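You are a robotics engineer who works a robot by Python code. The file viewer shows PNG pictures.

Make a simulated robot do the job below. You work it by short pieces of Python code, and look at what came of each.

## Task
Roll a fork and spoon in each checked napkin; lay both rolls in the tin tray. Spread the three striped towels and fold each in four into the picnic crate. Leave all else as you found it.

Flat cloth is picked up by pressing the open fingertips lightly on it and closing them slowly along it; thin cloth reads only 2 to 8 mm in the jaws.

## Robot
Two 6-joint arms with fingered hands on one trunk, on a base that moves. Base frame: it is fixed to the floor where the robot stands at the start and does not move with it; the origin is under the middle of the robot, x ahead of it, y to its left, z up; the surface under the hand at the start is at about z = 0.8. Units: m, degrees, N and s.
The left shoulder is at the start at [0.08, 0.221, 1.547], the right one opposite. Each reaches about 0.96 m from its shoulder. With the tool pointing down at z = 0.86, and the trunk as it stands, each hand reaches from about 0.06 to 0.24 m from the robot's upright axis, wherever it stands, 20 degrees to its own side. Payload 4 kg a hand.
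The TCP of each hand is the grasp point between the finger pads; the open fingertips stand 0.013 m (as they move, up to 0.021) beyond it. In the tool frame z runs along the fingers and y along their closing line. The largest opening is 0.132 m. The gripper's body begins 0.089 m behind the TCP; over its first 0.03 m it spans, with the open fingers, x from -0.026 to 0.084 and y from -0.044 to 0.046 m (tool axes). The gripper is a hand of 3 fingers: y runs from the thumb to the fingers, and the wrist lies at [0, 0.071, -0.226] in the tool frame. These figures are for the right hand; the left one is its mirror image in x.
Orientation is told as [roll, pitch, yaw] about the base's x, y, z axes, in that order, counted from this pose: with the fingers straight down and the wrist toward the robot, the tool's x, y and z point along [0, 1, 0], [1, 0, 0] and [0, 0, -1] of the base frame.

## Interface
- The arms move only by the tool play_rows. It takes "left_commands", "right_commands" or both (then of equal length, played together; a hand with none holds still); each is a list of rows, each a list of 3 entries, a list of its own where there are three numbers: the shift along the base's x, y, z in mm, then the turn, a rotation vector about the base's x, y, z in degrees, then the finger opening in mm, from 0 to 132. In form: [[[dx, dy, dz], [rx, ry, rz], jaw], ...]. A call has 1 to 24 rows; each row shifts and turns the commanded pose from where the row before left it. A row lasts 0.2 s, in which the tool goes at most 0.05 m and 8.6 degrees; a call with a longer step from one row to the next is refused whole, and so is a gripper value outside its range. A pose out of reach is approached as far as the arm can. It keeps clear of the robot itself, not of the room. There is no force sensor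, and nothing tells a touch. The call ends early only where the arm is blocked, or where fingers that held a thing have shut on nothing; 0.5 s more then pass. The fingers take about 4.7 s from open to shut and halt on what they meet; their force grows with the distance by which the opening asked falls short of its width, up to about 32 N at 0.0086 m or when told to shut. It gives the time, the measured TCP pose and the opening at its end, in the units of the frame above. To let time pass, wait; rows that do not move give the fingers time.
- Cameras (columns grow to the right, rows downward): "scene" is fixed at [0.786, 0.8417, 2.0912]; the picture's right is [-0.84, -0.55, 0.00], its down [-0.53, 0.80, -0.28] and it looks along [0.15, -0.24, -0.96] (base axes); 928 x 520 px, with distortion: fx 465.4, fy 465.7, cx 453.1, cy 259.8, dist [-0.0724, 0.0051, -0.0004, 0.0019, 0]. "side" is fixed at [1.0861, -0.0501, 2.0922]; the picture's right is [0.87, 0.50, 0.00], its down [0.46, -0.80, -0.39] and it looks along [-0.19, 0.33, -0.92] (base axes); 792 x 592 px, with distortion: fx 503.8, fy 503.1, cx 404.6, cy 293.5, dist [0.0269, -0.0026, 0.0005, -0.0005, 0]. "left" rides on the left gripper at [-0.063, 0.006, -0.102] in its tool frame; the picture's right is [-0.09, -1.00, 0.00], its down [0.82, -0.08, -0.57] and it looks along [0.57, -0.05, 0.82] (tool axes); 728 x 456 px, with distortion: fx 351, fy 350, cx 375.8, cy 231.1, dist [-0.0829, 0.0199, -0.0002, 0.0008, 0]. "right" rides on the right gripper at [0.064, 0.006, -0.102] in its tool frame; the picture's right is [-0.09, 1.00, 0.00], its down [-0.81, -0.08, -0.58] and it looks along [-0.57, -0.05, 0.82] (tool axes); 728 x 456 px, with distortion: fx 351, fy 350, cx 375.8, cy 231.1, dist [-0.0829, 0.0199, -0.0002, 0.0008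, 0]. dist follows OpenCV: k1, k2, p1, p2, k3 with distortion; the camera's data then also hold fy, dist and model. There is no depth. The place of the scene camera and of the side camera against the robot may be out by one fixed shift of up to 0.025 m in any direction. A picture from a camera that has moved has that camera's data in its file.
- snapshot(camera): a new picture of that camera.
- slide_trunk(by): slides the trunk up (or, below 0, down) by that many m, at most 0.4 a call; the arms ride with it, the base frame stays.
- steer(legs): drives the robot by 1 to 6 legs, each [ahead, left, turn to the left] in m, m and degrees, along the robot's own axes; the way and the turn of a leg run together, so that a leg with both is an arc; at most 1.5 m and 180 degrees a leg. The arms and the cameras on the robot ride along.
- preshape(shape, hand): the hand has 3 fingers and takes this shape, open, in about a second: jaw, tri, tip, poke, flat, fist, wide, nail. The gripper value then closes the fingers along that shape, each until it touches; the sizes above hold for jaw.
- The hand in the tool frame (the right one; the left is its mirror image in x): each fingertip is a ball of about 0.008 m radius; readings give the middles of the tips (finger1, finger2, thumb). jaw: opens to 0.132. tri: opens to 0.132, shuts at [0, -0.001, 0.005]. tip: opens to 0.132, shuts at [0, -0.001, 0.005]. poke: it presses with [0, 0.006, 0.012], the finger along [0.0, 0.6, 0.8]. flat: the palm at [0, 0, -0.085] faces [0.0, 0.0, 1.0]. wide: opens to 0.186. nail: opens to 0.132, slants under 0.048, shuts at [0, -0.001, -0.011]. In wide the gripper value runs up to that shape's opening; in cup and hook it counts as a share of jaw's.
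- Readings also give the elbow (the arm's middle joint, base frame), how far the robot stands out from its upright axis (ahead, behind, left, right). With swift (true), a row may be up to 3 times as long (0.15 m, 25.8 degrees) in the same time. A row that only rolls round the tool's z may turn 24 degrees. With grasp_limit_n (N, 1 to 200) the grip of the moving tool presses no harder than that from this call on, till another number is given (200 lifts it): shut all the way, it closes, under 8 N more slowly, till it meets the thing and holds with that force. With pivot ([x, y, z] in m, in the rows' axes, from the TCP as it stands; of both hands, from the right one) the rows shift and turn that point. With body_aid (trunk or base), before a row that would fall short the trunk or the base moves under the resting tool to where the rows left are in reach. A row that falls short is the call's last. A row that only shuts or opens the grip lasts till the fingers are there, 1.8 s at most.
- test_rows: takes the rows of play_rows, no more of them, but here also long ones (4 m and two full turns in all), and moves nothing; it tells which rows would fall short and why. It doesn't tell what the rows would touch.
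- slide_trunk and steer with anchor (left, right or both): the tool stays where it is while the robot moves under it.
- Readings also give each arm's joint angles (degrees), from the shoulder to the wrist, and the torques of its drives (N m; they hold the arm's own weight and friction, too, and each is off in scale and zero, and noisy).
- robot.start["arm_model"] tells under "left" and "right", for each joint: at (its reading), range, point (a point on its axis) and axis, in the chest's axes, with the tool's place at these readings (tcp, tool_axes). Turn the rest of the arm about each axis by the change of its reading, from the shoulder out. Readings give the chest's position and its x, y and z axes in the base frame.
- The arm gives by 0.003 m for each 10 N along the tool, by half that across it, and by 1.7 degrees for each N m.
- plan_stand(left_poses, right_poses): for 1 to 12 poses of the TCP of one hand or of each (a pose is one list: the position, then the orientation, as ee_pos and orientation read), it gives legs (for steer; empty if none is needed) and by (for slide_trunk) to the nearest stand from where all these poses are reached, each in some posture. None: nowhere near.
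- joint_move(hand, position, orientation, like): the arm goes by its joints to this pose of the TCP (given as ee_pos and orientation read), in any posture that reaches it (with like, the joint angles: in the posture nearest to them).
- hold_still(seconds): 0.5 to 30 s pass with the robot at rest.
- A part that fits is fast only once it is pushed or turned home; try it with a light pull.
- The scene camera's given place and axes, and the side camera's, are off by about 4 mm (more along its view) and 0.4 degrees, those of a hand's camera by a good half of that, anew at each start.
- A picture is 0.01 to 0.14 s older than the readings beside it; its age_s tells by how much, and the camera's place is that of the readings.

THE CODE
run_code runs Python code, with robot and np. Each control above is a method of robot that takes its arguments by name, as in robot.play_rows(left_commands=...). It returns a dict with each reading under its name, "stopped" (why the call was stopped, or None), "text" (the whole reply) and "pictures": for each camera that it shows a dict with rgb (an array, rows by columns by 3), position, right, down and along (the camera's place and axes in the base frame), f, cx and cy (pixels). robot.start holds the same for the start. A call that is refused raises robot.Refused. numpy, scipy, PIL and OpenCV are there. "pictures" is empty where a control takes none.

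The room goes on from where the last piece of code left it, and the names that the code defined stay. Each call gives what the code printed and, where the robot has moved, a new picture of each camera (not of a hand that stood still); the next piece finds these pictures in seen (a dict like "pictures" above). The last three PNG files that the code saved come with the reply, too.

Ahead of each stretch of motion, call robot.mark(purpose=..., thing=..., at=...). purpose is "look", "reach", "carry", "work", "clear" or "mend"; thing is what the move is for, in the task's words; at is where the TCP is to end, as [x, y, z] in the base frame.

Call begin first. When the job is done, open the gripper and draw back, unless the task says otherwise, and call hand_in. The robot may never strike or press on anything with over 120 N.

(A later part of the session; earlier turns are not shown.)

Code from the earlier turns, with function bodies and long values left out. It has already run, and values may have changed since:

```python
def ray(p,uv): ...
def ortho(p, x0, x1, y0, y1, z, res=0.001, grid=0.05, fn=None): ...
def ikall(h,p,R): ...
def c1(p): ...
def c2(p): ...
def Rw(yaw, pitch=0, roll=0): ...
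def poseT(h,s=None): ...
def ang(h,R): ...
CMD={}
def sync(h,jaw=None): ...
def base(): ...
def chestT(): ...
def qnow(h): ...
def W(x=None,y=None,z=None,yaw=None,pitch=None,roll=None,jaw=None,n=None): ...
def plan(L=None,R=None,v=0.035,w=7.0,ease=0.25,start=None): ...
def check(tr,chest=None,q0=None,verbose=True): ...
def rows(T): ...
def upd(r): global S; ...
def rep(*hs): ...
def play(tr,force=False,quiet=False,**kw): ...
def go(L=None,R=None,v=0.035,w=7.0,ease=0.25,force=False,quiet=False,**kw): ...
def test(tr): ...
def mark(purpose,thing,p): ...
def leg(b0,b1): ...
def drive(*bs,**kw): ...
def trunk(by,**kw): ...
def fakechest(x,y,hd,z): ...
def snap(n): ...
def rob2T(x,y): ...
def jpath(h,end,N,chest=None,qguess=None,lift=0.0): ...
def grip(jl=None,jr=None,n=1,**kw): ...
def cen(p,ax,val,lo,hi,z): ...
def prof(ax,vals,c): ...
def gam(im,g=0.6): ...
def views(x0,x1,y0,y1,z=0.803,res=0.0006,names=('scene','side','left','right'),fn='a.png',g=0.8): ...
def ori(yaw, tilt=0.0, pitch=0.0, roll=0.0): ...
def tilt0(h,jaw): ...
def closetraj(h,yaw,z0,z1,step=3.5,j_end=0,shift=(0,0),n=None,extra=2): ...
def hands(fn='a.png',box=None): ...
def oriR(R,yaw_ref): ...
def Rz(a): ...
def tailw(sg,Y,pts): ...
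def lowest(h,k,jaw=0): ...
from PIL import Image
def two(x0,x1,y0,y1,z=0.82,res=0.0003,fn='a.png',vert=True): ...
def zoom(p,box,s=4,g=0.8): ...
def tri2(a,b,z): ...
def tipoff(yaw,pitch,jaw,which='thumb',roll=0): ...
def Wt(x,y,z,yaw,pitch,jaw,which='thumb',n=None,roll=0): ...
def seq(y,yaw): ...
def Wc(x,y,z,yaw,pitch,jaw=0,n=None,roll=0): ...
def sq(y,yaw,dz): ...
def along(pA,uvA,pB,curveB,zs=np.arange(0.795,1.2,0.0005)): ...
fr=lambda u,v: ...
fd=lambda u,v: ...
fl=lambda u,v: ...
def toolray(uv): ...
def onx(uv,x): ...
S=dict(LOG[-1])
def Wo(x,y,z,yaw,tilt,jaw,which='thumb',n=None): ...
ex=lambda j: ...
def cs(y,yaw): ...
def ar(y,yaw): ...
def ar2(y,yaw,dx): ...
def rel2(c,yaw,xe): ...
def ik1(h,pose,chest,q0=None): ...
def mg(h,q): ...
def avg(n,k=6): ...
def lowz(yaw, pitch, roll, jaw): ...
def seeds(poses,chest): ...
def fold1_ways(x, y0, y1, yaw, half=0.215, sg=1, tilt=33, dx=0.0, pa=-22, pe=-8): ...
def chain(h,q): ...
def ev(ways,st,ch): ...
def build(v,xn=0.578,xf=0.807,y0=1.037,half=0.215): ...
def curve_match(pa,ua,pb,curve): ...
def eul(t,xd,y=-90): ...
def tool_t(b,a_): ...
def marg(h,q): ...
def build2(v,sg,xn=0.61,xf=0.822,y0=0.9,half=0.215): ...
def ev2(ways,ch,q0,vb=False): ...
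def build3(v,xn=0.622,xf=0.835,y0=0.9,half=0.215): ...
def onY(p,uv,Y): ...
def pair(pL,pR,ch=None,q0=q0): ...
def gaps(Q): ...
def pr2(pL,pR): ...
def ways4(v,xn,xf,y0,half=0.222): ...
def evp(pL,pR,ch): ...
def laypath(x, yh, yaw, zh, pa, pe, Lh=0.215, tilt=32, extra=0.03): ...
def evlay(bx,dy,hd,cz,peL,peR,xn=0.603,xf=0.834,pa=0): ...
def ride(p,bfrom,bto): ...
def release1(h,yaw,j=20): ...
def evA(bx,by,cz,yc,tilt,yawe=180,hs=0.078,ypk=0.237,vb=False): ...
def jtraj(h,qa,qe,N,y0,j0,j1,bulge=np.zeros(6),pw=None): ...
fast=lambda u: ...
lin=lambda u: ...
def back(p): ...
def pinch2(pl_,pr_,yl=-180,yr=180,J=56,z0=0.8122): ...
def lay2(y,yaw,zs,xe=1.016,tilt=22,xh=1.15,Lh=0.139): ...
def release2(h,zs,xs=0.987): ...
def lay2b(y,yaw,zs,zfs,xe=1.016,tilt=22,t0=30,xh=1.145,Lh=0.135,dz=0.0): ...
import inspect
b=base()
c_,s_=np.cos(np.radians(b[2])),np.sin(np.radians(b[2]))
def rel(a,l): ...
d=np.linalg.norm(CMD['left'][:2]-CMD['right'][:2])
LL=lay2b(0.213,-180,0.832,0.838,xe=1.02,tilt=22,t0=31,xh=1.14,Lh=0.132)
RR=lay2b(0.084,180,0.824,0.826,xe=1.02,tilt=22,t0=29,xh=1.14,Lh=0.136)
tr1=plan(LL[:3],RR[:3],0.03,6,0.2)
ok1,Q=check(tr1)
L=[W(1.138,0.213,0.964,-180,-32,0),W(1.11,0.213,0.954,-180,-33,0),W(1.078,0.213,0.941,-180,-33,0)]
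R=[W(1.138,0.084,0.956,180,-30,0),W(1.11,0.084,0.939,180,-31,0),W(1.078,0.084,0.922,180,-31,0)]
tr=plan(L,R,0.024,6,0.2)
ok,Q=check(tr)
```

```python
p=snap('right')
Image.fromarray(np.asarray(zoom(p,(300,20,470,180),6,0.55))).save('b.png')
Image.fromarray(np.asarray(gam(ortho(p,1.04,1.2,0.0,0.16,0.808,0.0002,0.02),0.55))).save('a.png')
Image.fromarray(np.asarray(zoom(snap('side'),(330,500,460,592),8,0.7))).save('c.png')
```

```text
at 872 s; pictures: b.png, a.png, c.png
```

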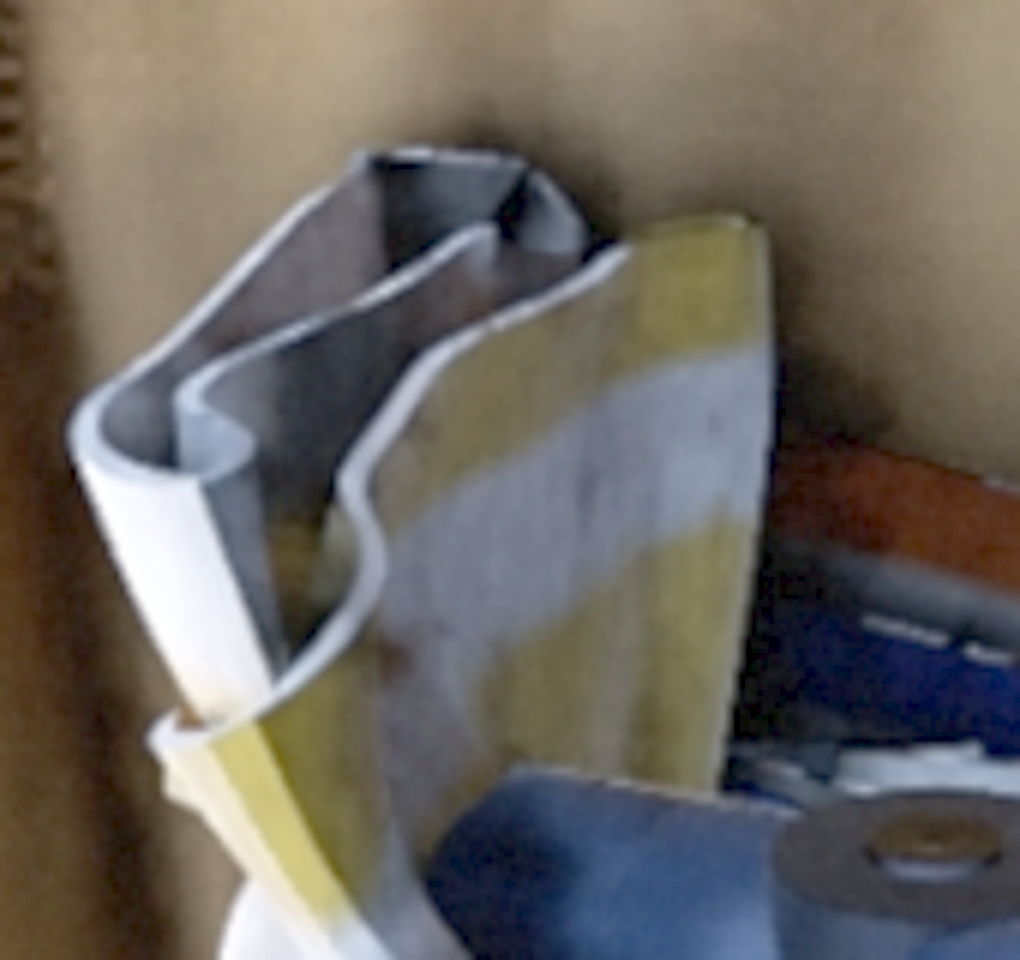

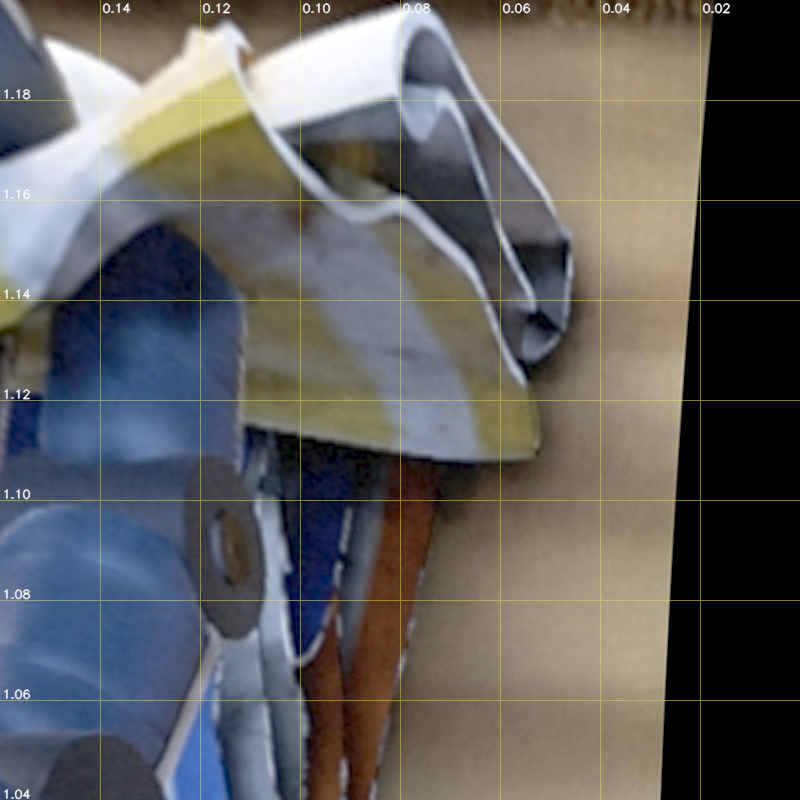

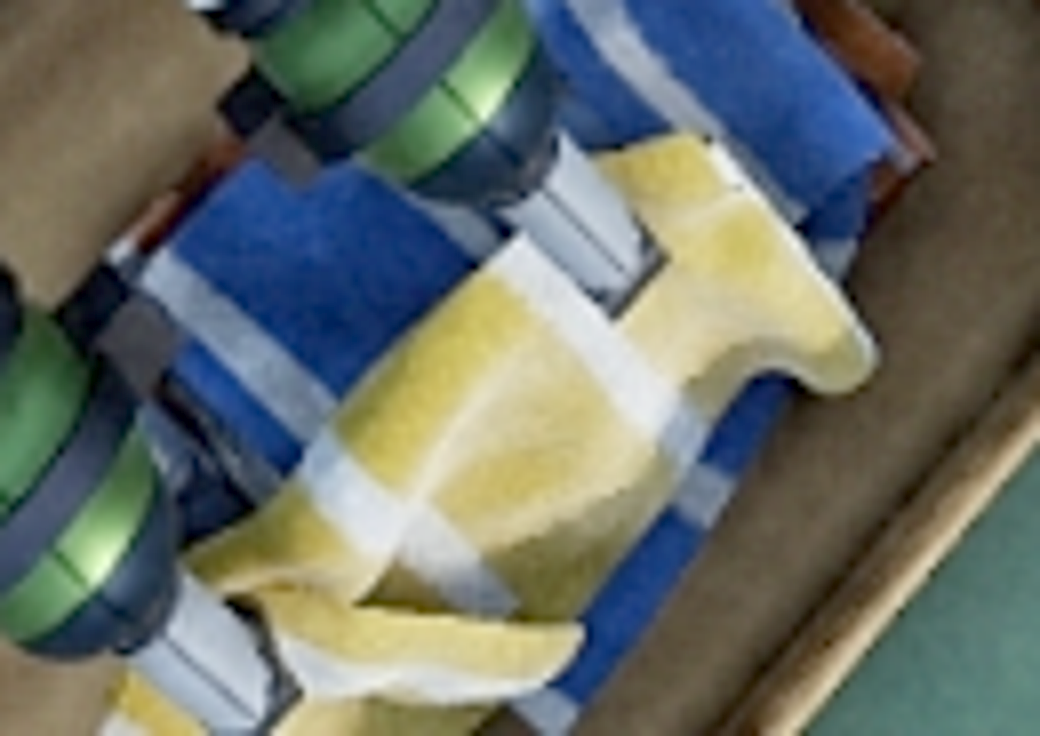

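```python
L=[W(1.053,0.213,0.927,-180,-31,0),W(1.032,0.213,0.904,-180,-28,0),W(1.017,0.213,0.877,-180,-24,0),W(1.012,0.213,0.864,-180,-22,0,n=2)]
R=[W(1.05,0.084,0.912,180,-30,0),W(1.028,0.084,0.891,180,-27,0),W(1.015,0.084,0.864,180,-24,0),W(1.012,0.084,0.851,180,-22,0,n=2)]
tr=plan(L,R,0.024,6,0.2); ok,Q=check(tr); print(ok,gaps(Q).min())
if ok:
    play(tr,quiet=True); rep()
    views(0.93,1.2,0.0,0.32,0.835,0.00045,fn='v.png')
    Image.fromarray(np.asarray(zoom(snap('right'),(0,0,528,456),2,0.7))).save('b.png')
    Image.fromarray(np.asarray(zoom(snap('left'),(200,0,728,456),2,0.7))).save('a.png')
```

```text
left 7 rows err 0.0000 margin [80.0, 72.0, 58.0, 83.0, 89.0, 76.0] maxstep 3.0 end [-27.0, 7.0, 60.0, -72.0, -25.0, -96.0]
right 7 rows err 0.0000 margin [85.0, 70.0, 57.0, 83.0, 95.0, 76.0] maxstep 3.0 end [-22.0, 6.0, 59.0, -76.0, -19.0, -94.0]
arm gap (axes) 0.129
True 0.12910969789753243
left T [1.0113, 0.2116, 0.8648] [-179.9, -22.2, 0.0] err mm [-0.7, -1.4, 0.8] grip 0.0062 tips [[-0.0121, 0.007, 0.0041], [0.0125, 0.0083, 0.0038], [0.0006, -0.0058, 0.001]] q [-27.0, 7.0, 61.0, -72.0, -26.0, -96.0] tau [1.13, 10.25, 0.35, 5.76, -0.04, 0.36, 0.01]
right T [1.0121, 0.0831, 0.8506] [179.8, -22.0, -0.3] err mm [0.1, -0.9, -0.4] grip 0.0097 tips [[0.0124, 0.0073, 0.0032], [-0.0118, 0.0082, 0.0041], [0.0, -0.0071, 0.0011]] q [-22.0, 6.0, 60.0, -76.0, -20.0, -95.0] tau [-1.66, 2.9, 1.05, 9.11, -0.2, 0.25, -0.3]
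base [0.438, 0.1728, -0.5] chest z 1.58 t 874.3
at 874 s; pictures: scene, right, left, side, v.png, b.png, a.png
```

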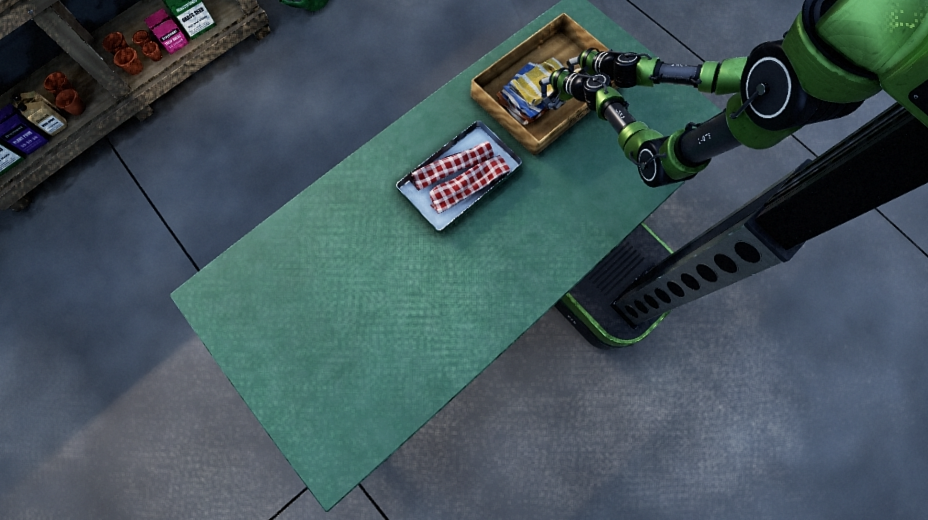

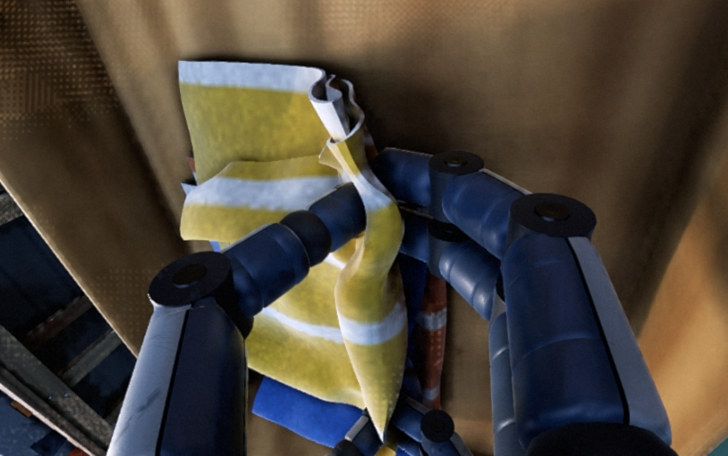

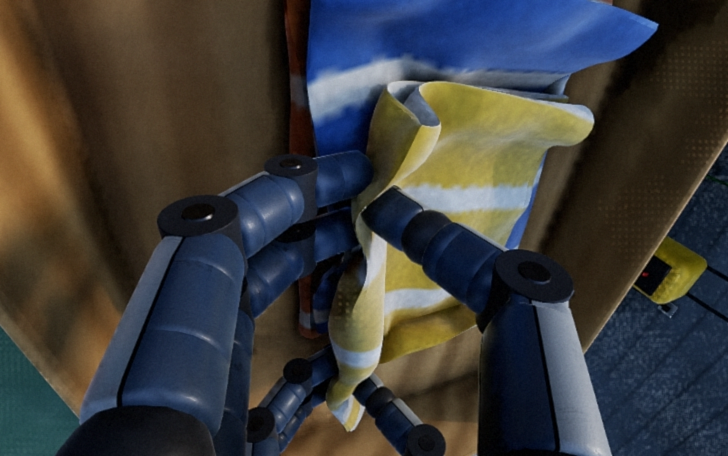

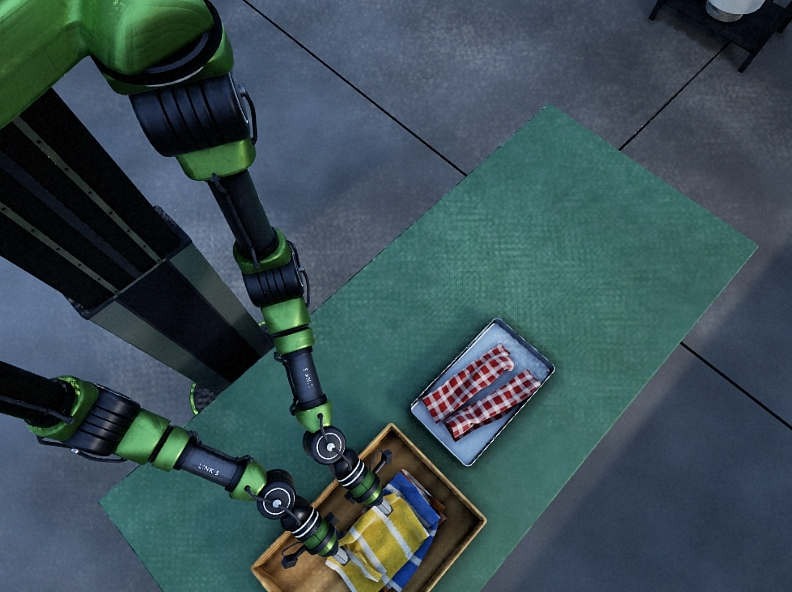

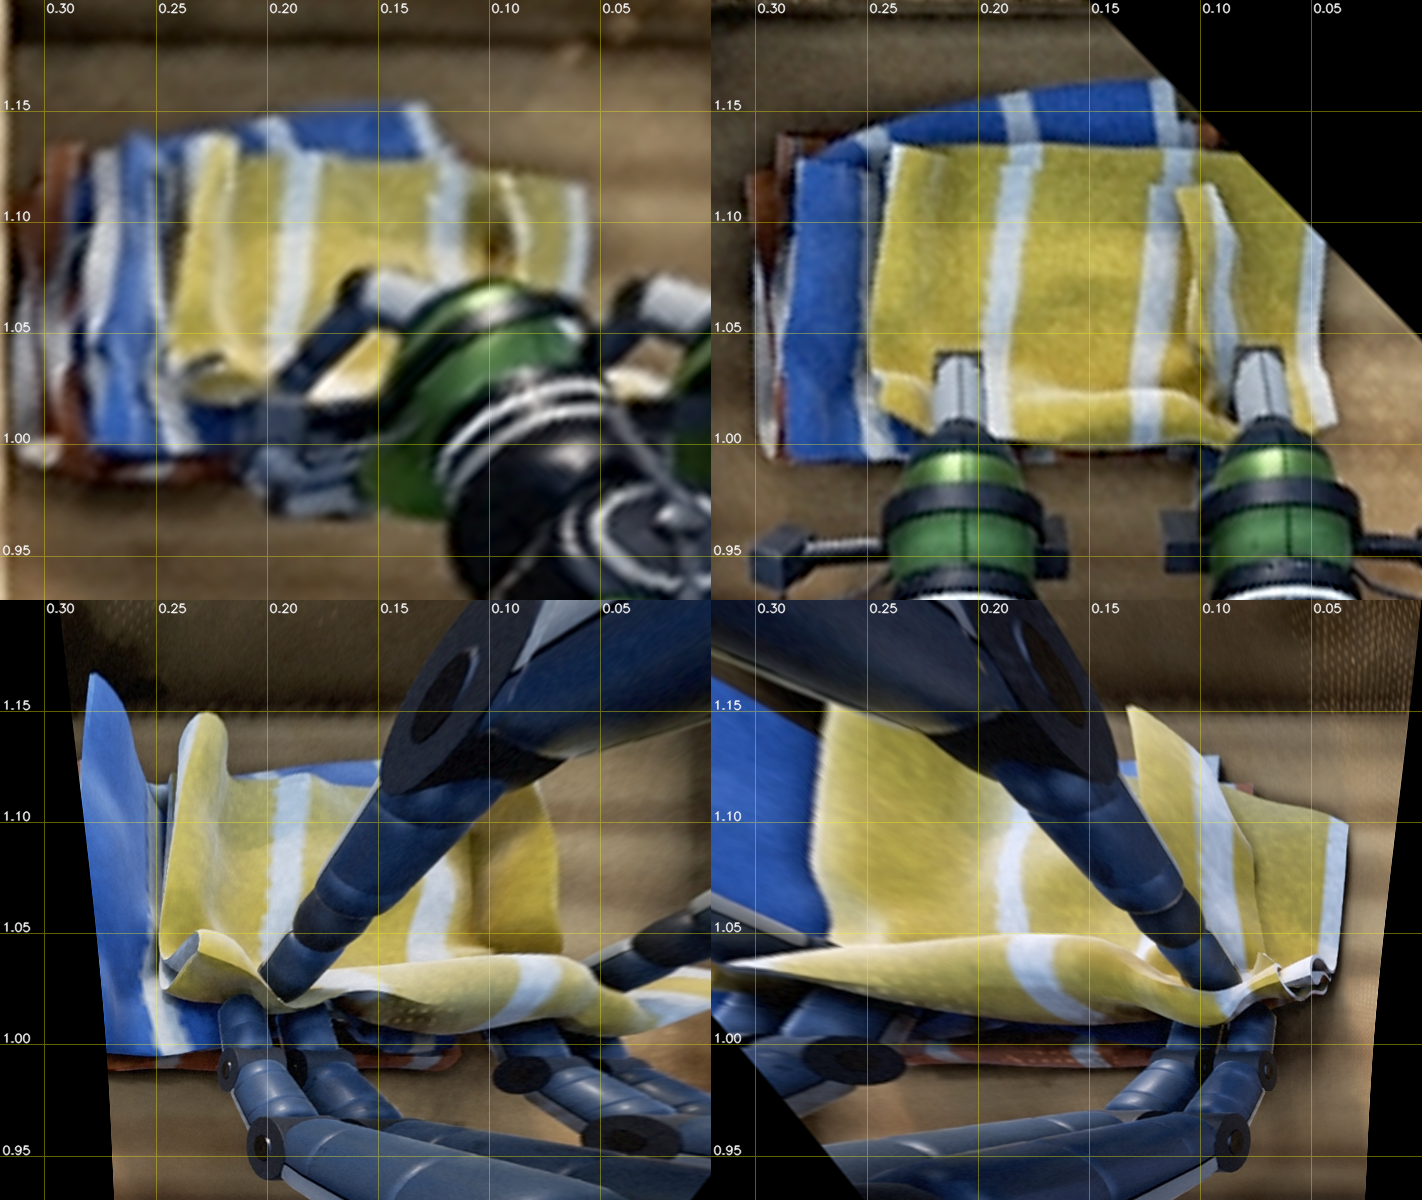

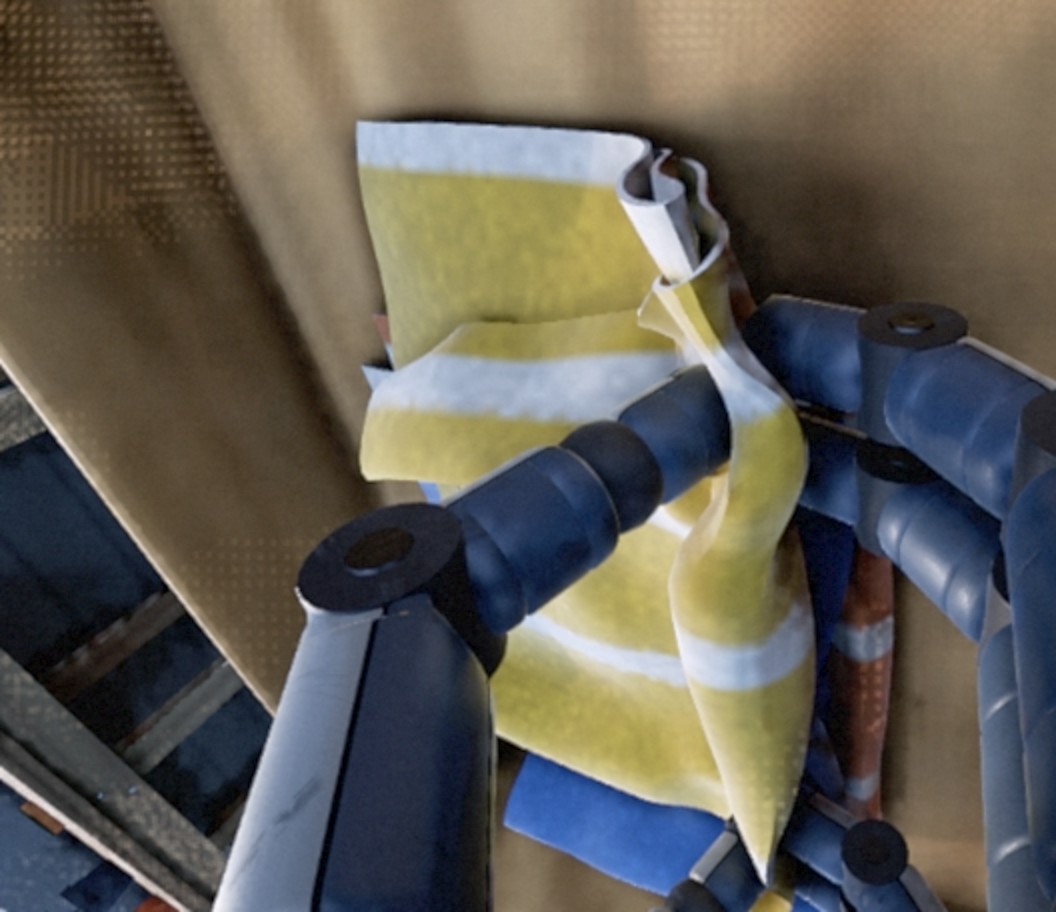

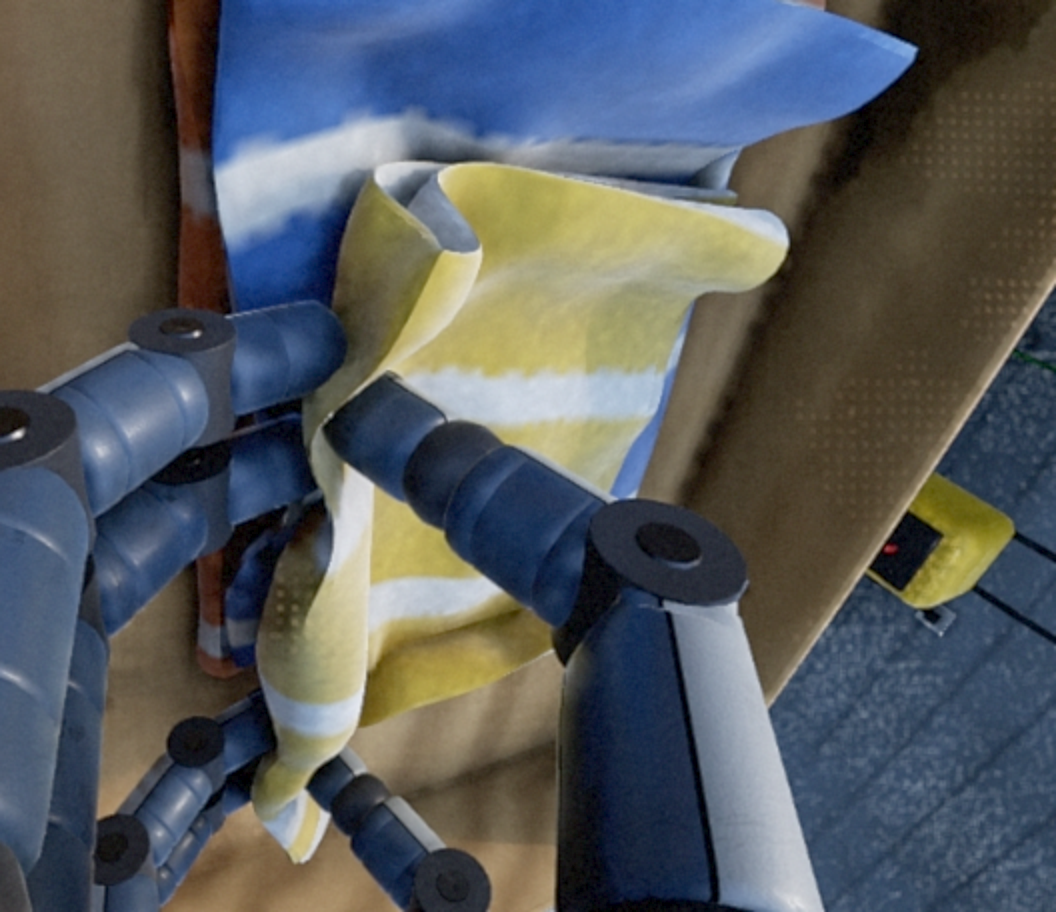

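```python
mark('clear','yellow striped towel',(0.98,0.148,0.925))
L=release2('left',0.839,0.982); R=release2('right',0.824,0.985)
tr=plan(L,R,0.03,6,0.2); ok,Q=check(tr); print(ok,gaps(Q).min())
if ok:
    play(tr,quiet=True); rep()
    views(0.93,1.2,0.0,0.32,0.835,0.00045,fn='v.png')
    Image.fromarray(np.asarray(zoom(snap('right'),(0,0,528,456),2,0.7))).save('b.png')
    Image.fromarray(np.asarray(zoom(snap('left'),(200,0,728,456),2,0.7))).save('a.png')
```

```text
left 11 rows err 0.0001 margin [80.0, 72.0, 58.0, 92.0, 67.0, 26.0] maxstep 13.0 end [-24.0, 7.0, 78.0, -22.0, -48.0, -146.0]
right 11 rows err 0.0001 margin [85.0, 71.0, 57.0, 87.0, 68.0, 19.0] maxstep 16.0 end [-20.0, 5.0, 80.0, -18.0, -47.0, -153.0]
arm gap (axes) 0.129
True 0.12899938788869217
left T [0.9801, 0.2115, 0.9262] [-180.3, -2.1, 0.1] err mm [0.1, -1.5, 1.2] grip 0.025 tips [[-0.0119, 0.0205, 0.0047], [0.0123, 0.0203, 0.0054], [0.0004, -0.0221, 0.004]] q [-25.0, 7.0, 79.0, -22.0, -49.0, -146.0] tau [1.93, 10.94, 0.42, 6.76, -0.06, 0.52, 0.25]
right T [0.9801, 0.0828, 0.924] [180.0, -2.0, 0.3] err mm [0.1, -1.2, -1.0] grip 0.025 tips [[0.0121, 0.0211, 0.006], [-0.0117, 0.0218, 0.0057], [0.0004, -0.0221, 0.0041]] q [-20.0, 4.0, 82.0, -17.0, -47.0, -153.0] tau [-0.22, 3.9, 0.85, 8.73, -0.13, 0.5, -0.41]
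base [0.438, 0.1728, -0.5] chest z 1.5799 t 877.3
at 877 s; pictures: scene, right, left, side, v.png, b.png, a.png
```

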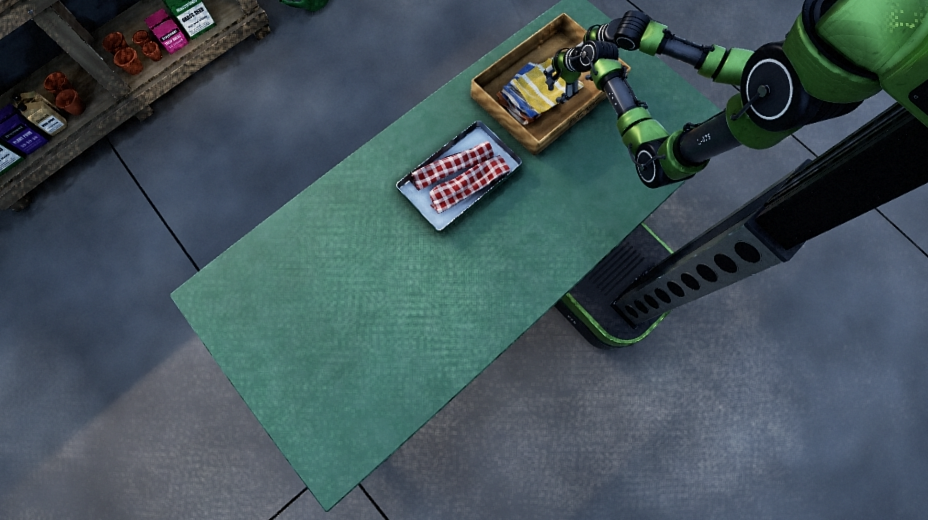

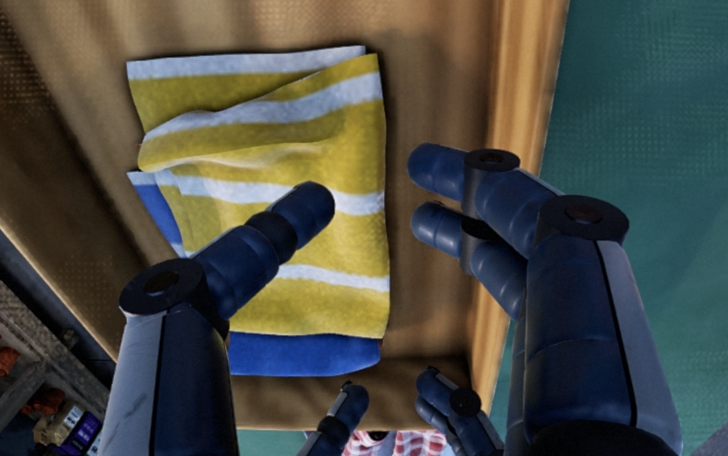

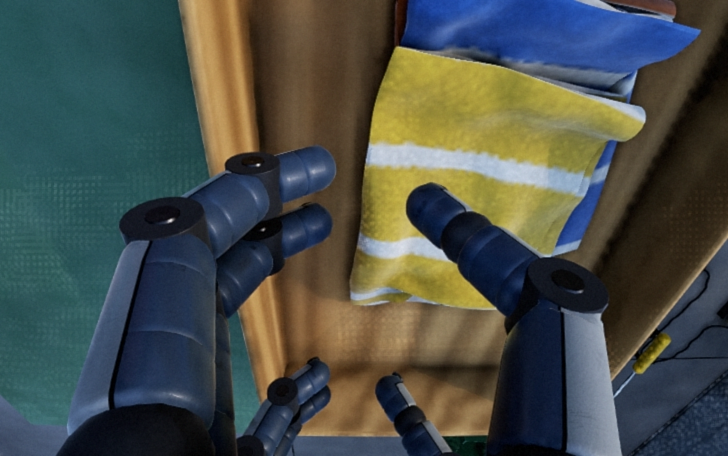

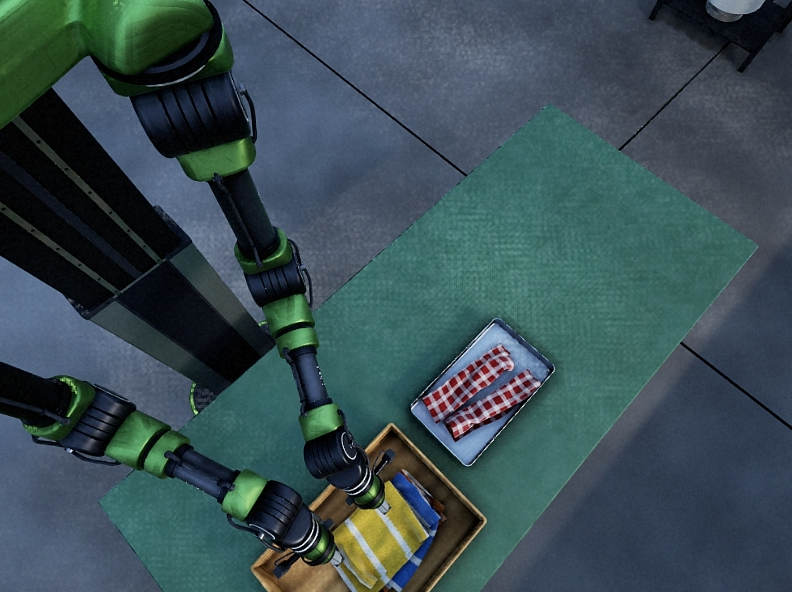

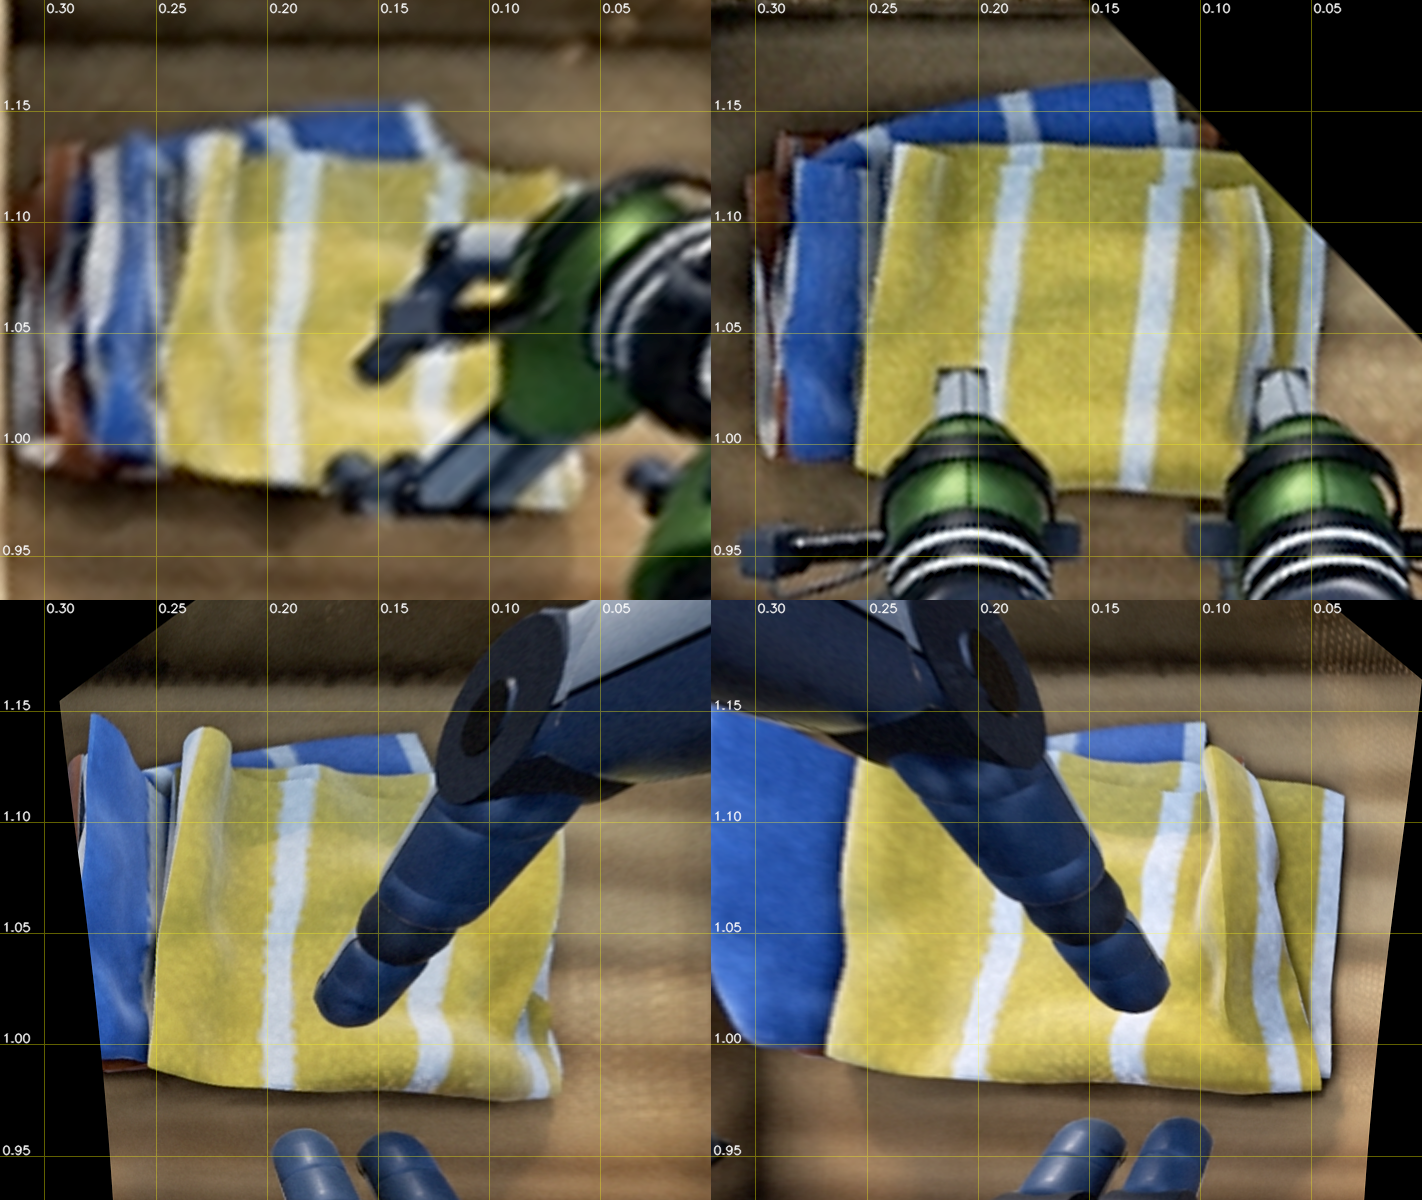

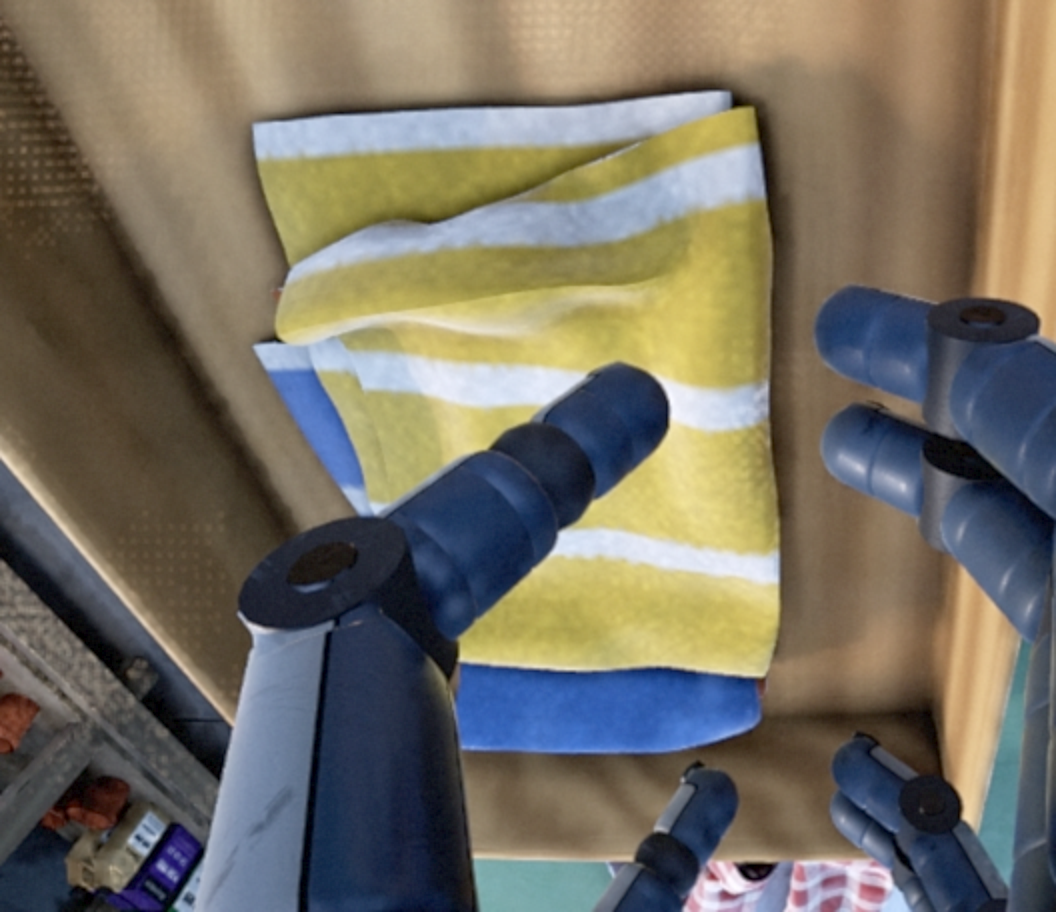

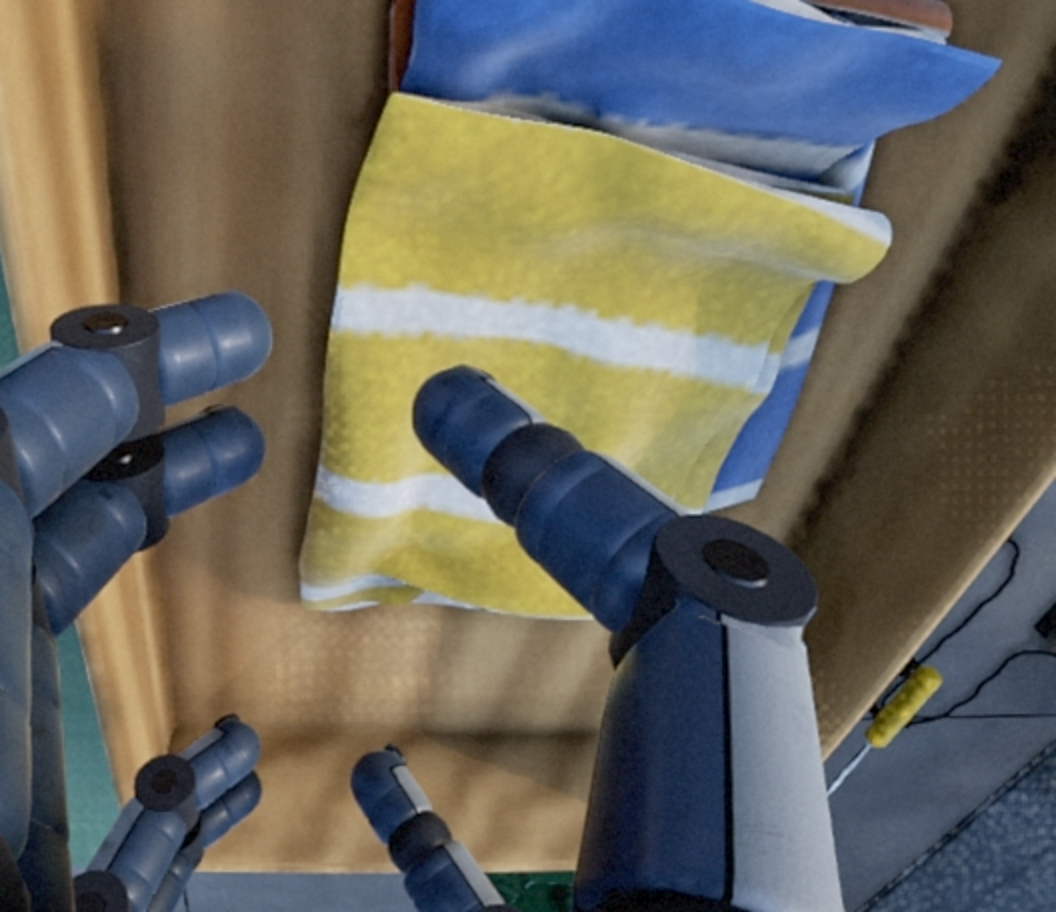

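```python
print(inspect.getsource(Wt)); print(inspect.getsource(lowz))
p=snap('right')
c=CMD['right']; Rm=Rw(*c[3:6]); tcp=np.array([0.9801,0.0828,0.924])
def tool_pt(uv,x=0.0):
    d=Rm.T@ray(p,uv)[0]; o=Rm.T@(np.array(p['position'])-tcp); t=(x-o[0])/d[0]; return np.round(o+t*d,4)
print('cam',Rm.T@(np.array(p['position'])-tcp))
print('jaw25 tip',tool_pt((310,207)),'joint',tool_pt((272,236)),'knuckle',tool_pt((160,283),0.011))
print('jaw65 tip',tool_pt((258,210)),'joint',tool_pt((222,246)),'knuckle',tool_pt((117,297),0.011))
Image.fromarray(np.hstack([gam(ortho(p,1.0,1.24,-0.02,0.16,0.806,0.0003,0.02),0.7),gam(ortho(p,1.0,1.24,-0.02,0.16,0.88,0.0003,0.02),0.7),gam(ortho(snap('side'),1.0,1.24,-0.02,0.16,0.85,0.0003,0.02),0.7)])).save('a.png')
Image.fromarray(np.asarray(zoom(p,(110,40,300,200),6,0.8))).save('b.png')
```

```text
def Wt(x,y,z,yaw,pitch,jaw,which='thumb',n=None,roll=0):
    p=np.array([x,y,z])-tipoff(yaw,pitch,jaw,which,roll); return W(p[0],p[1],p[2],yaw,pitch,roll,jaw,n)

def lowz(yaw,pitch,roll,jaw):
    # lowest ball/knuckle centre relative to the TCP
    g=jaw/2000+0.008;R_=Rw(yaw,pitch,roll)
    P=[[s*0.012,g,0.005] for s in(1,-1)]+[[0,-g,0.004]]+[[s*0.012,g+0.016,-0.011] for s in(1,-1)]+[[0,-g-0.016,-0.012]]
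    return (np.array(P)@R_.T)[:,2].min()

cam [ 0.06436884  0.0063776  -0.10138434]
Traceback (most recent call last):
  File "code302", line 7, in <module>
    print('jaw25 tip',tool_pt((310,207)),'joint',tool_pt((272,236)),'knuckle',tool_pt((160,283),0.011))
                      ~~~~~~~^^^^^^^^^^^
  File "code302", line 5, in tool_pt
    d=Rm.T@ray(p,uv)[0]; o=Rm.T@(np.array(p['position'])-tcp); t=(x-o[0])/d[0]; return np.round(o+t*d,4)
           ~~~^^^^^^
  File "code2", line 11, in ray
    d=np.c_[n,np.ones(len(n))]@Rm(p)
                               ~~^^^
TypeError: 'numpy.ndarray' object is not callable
at 877 s; pictures: none, as the robot has not moved
```

```python
import linecache
def Rm(p): return np.array([p['right'],p['down'],p['along']])
p=snap('right')
c=CMD['right']; Rtool=Rw(*c[3:6]); tcp_=np.array([0.9801,0.0828,0.924])
def tool_pt(uv,x=0.0):
    d=Rtool.T@ray(p,uv)[0]; o=Rtool.T@(np.array(p['position'])-tcp_); t=(x-o[0])/d[0]; return np.round(o+t*d,4)
print('jaw25 tip',tool_pt((310,207)),'joint',tool_pt((272,236),0.008),'knuckle',tool_pt((160,283),0.011))
print('jaw65 tip',tool_pt((258,210)),'joint',tool_pt((222,246),0.008),'knuckle',tool_pt((117,297),0.011))
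Image.fromarray(np.hstack([gam(ortho(p,1.0,1.24,-0.02,0.16,0.806,0.0003,0.02),0.7),gam(ortho(p,1.0,1.24,-0.02,0.16,0.88,0.0003,0.02),0.7),gam(ortho(snap('side'),1.0,1.24,-0.02,0.16,0.85,0.0003,0.02),0.7)])).save('a.png')
Image.fromarray(np.asarray(zoom(p,(110,40,300,200),6,0.8))).save('b.png')
```

```text
jaw25 tip [ 0.     -0.0238  0.0071] joint [ 0.008  -0.0289 -0.0209] knuckle [ 0.011  -0.0515 -0.0416]
jaw65 tip [ 0.     -0.0437  0.008 ] joint [ 0.008  -0.0429 -0.024 ] knuckle [ 0.011  -0.0606 -0.0457]
at 877 s; pictures: a.png, b.png
```

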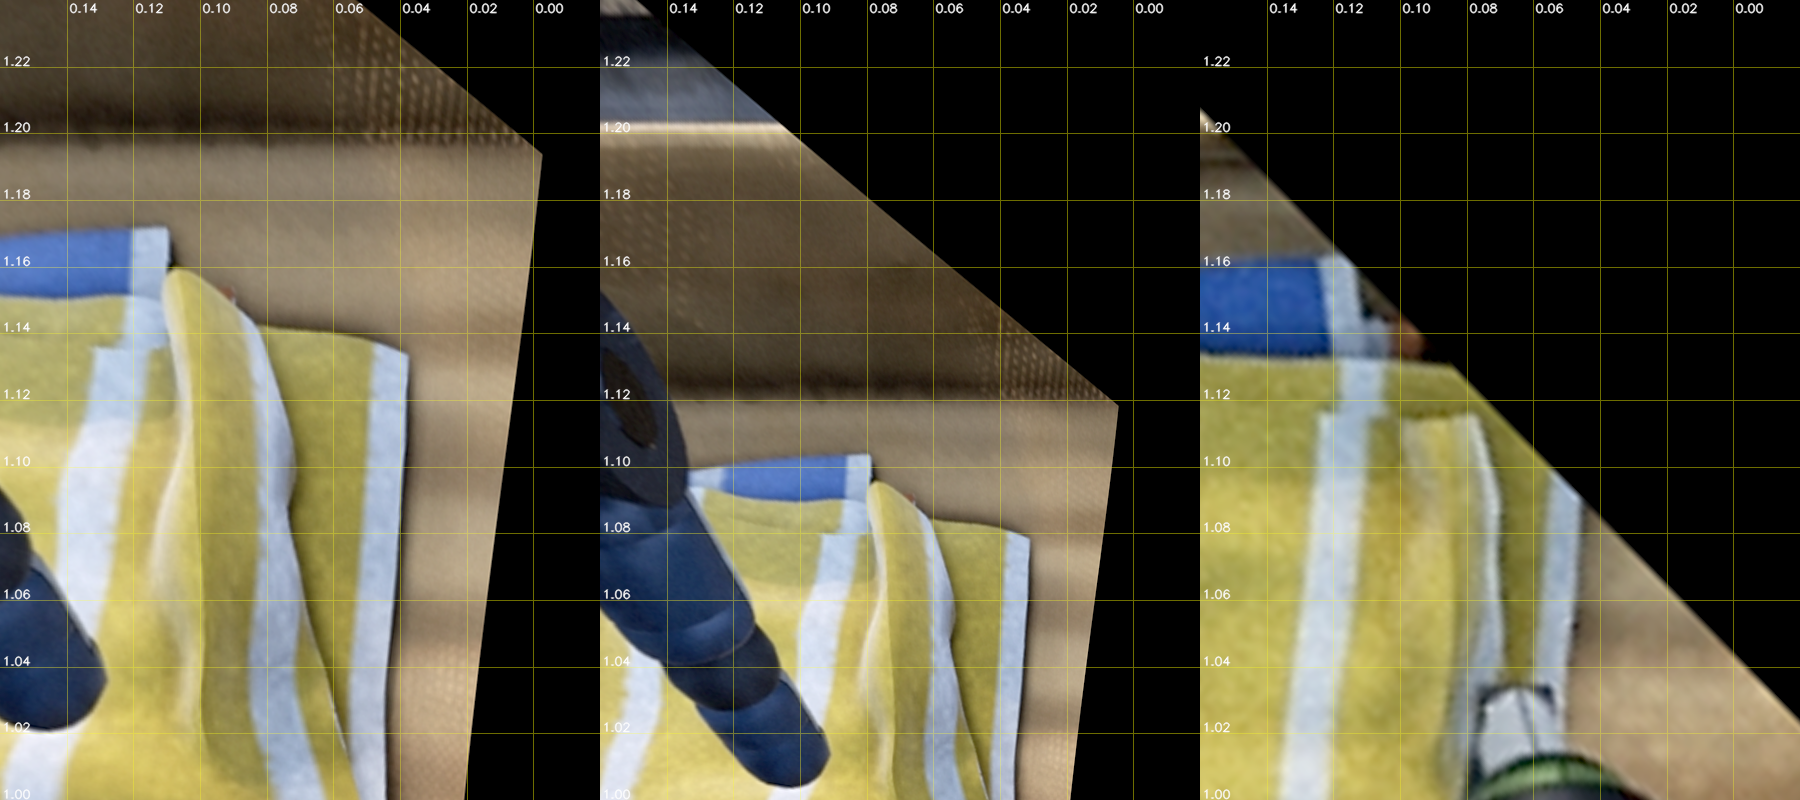

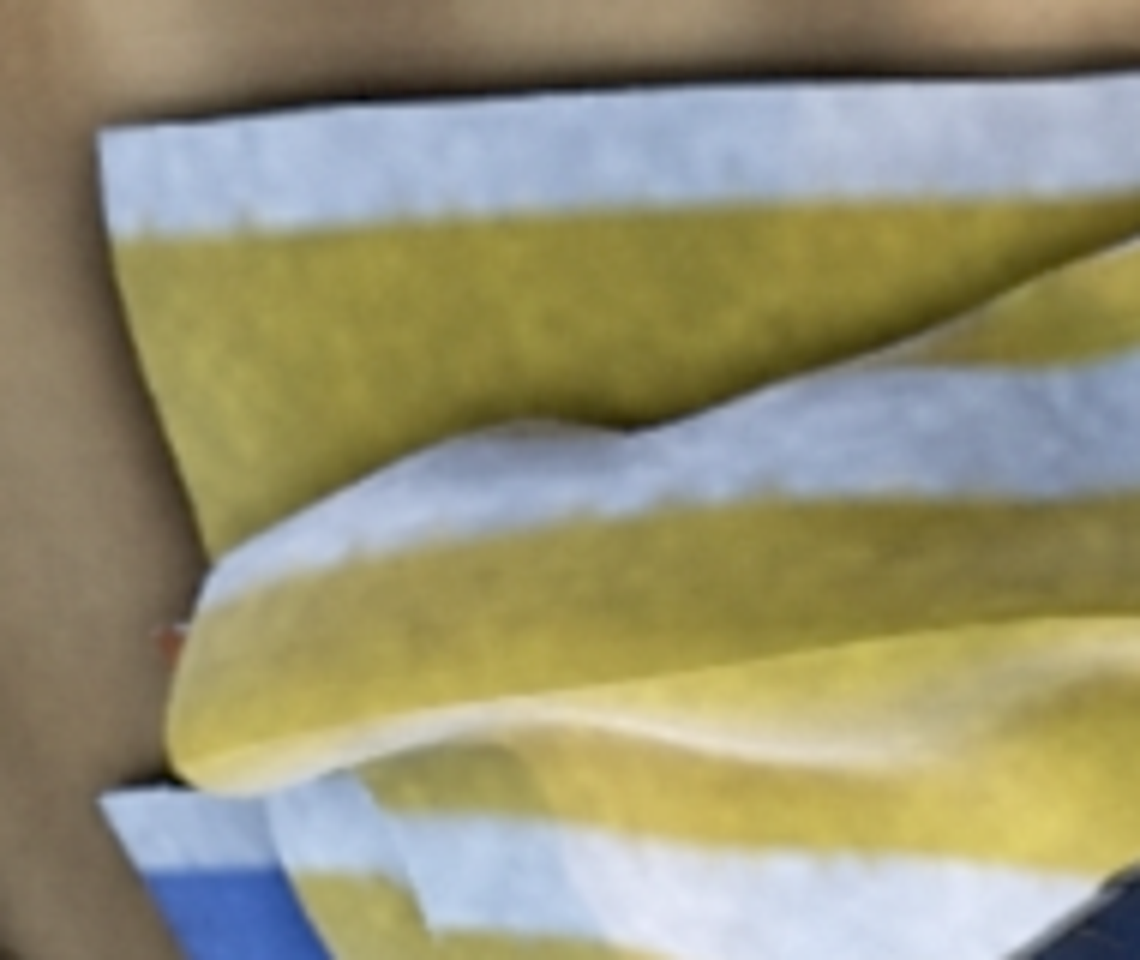

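```python
for yw,pt in ((180,28),(172,28),(165,28),(172,20),(180,20)):
    R=[Wt(1.07,0.087,0.925,(180+yw)/2,pt*0.6,36),Wt(1.127,0.087,0.90,yw,pt,40),Wt(1.128,0.087,0.852,yw,pt,40),Wt(1.127,0.087,0.842,yw,pt,40),Wt(1.102,0.086,0.837,yw,pt,40),Wt(1.095,0.02,0.833,yw,pt,40)]
    print(yw,pt); tr=plan(None,R,0.035,7,0.25); ok,Q=check(tr); print(ok)
```

```text
180 28
right 11 rows err 0.0850 margin [87.0, 69.0, 0.0, 146.0, 58.0, 0.0] maxstep 34.0 end [-7.0, 49.0, 2.0, -2.0, -39.0, -172.0]
False
172 28
right 11 rows err 0.0888 margin [87.0, 69.0, 0.0, 146.0, 57.0, 12.0] maxstep 34.0 end [-9.0, 50.0, 2.0, -8.0, -40.0, -160.0]
False
165 28
right 11 rows err 0.0924 margin [87.0, 69.0, 0.0, 146.0, 57.0, 17.0] maxstep 36.0 end [-10.0, 50.0, 2.0, -14.0, -42.0, -150.0]
False
172 20
right 10 rows err 0.0631 margin [87.0, 70.0, 0.0, 146.0, 60.0, 16.0] maxstep 49.0 end [-9.0, 48.0, 2.0, -12.0, -31.0, -155.0]
False
180 20
right 10 rows err 0.0596 margin [87.0, 71.0, 2.0, 146.0, 61.0, 2.0] maxstep 47.0 end [-8.0, 47.0, 4.0, -4.0, -30.0, -170.0]
False
at 877 s; pictures: none, as the robot has not moved
```

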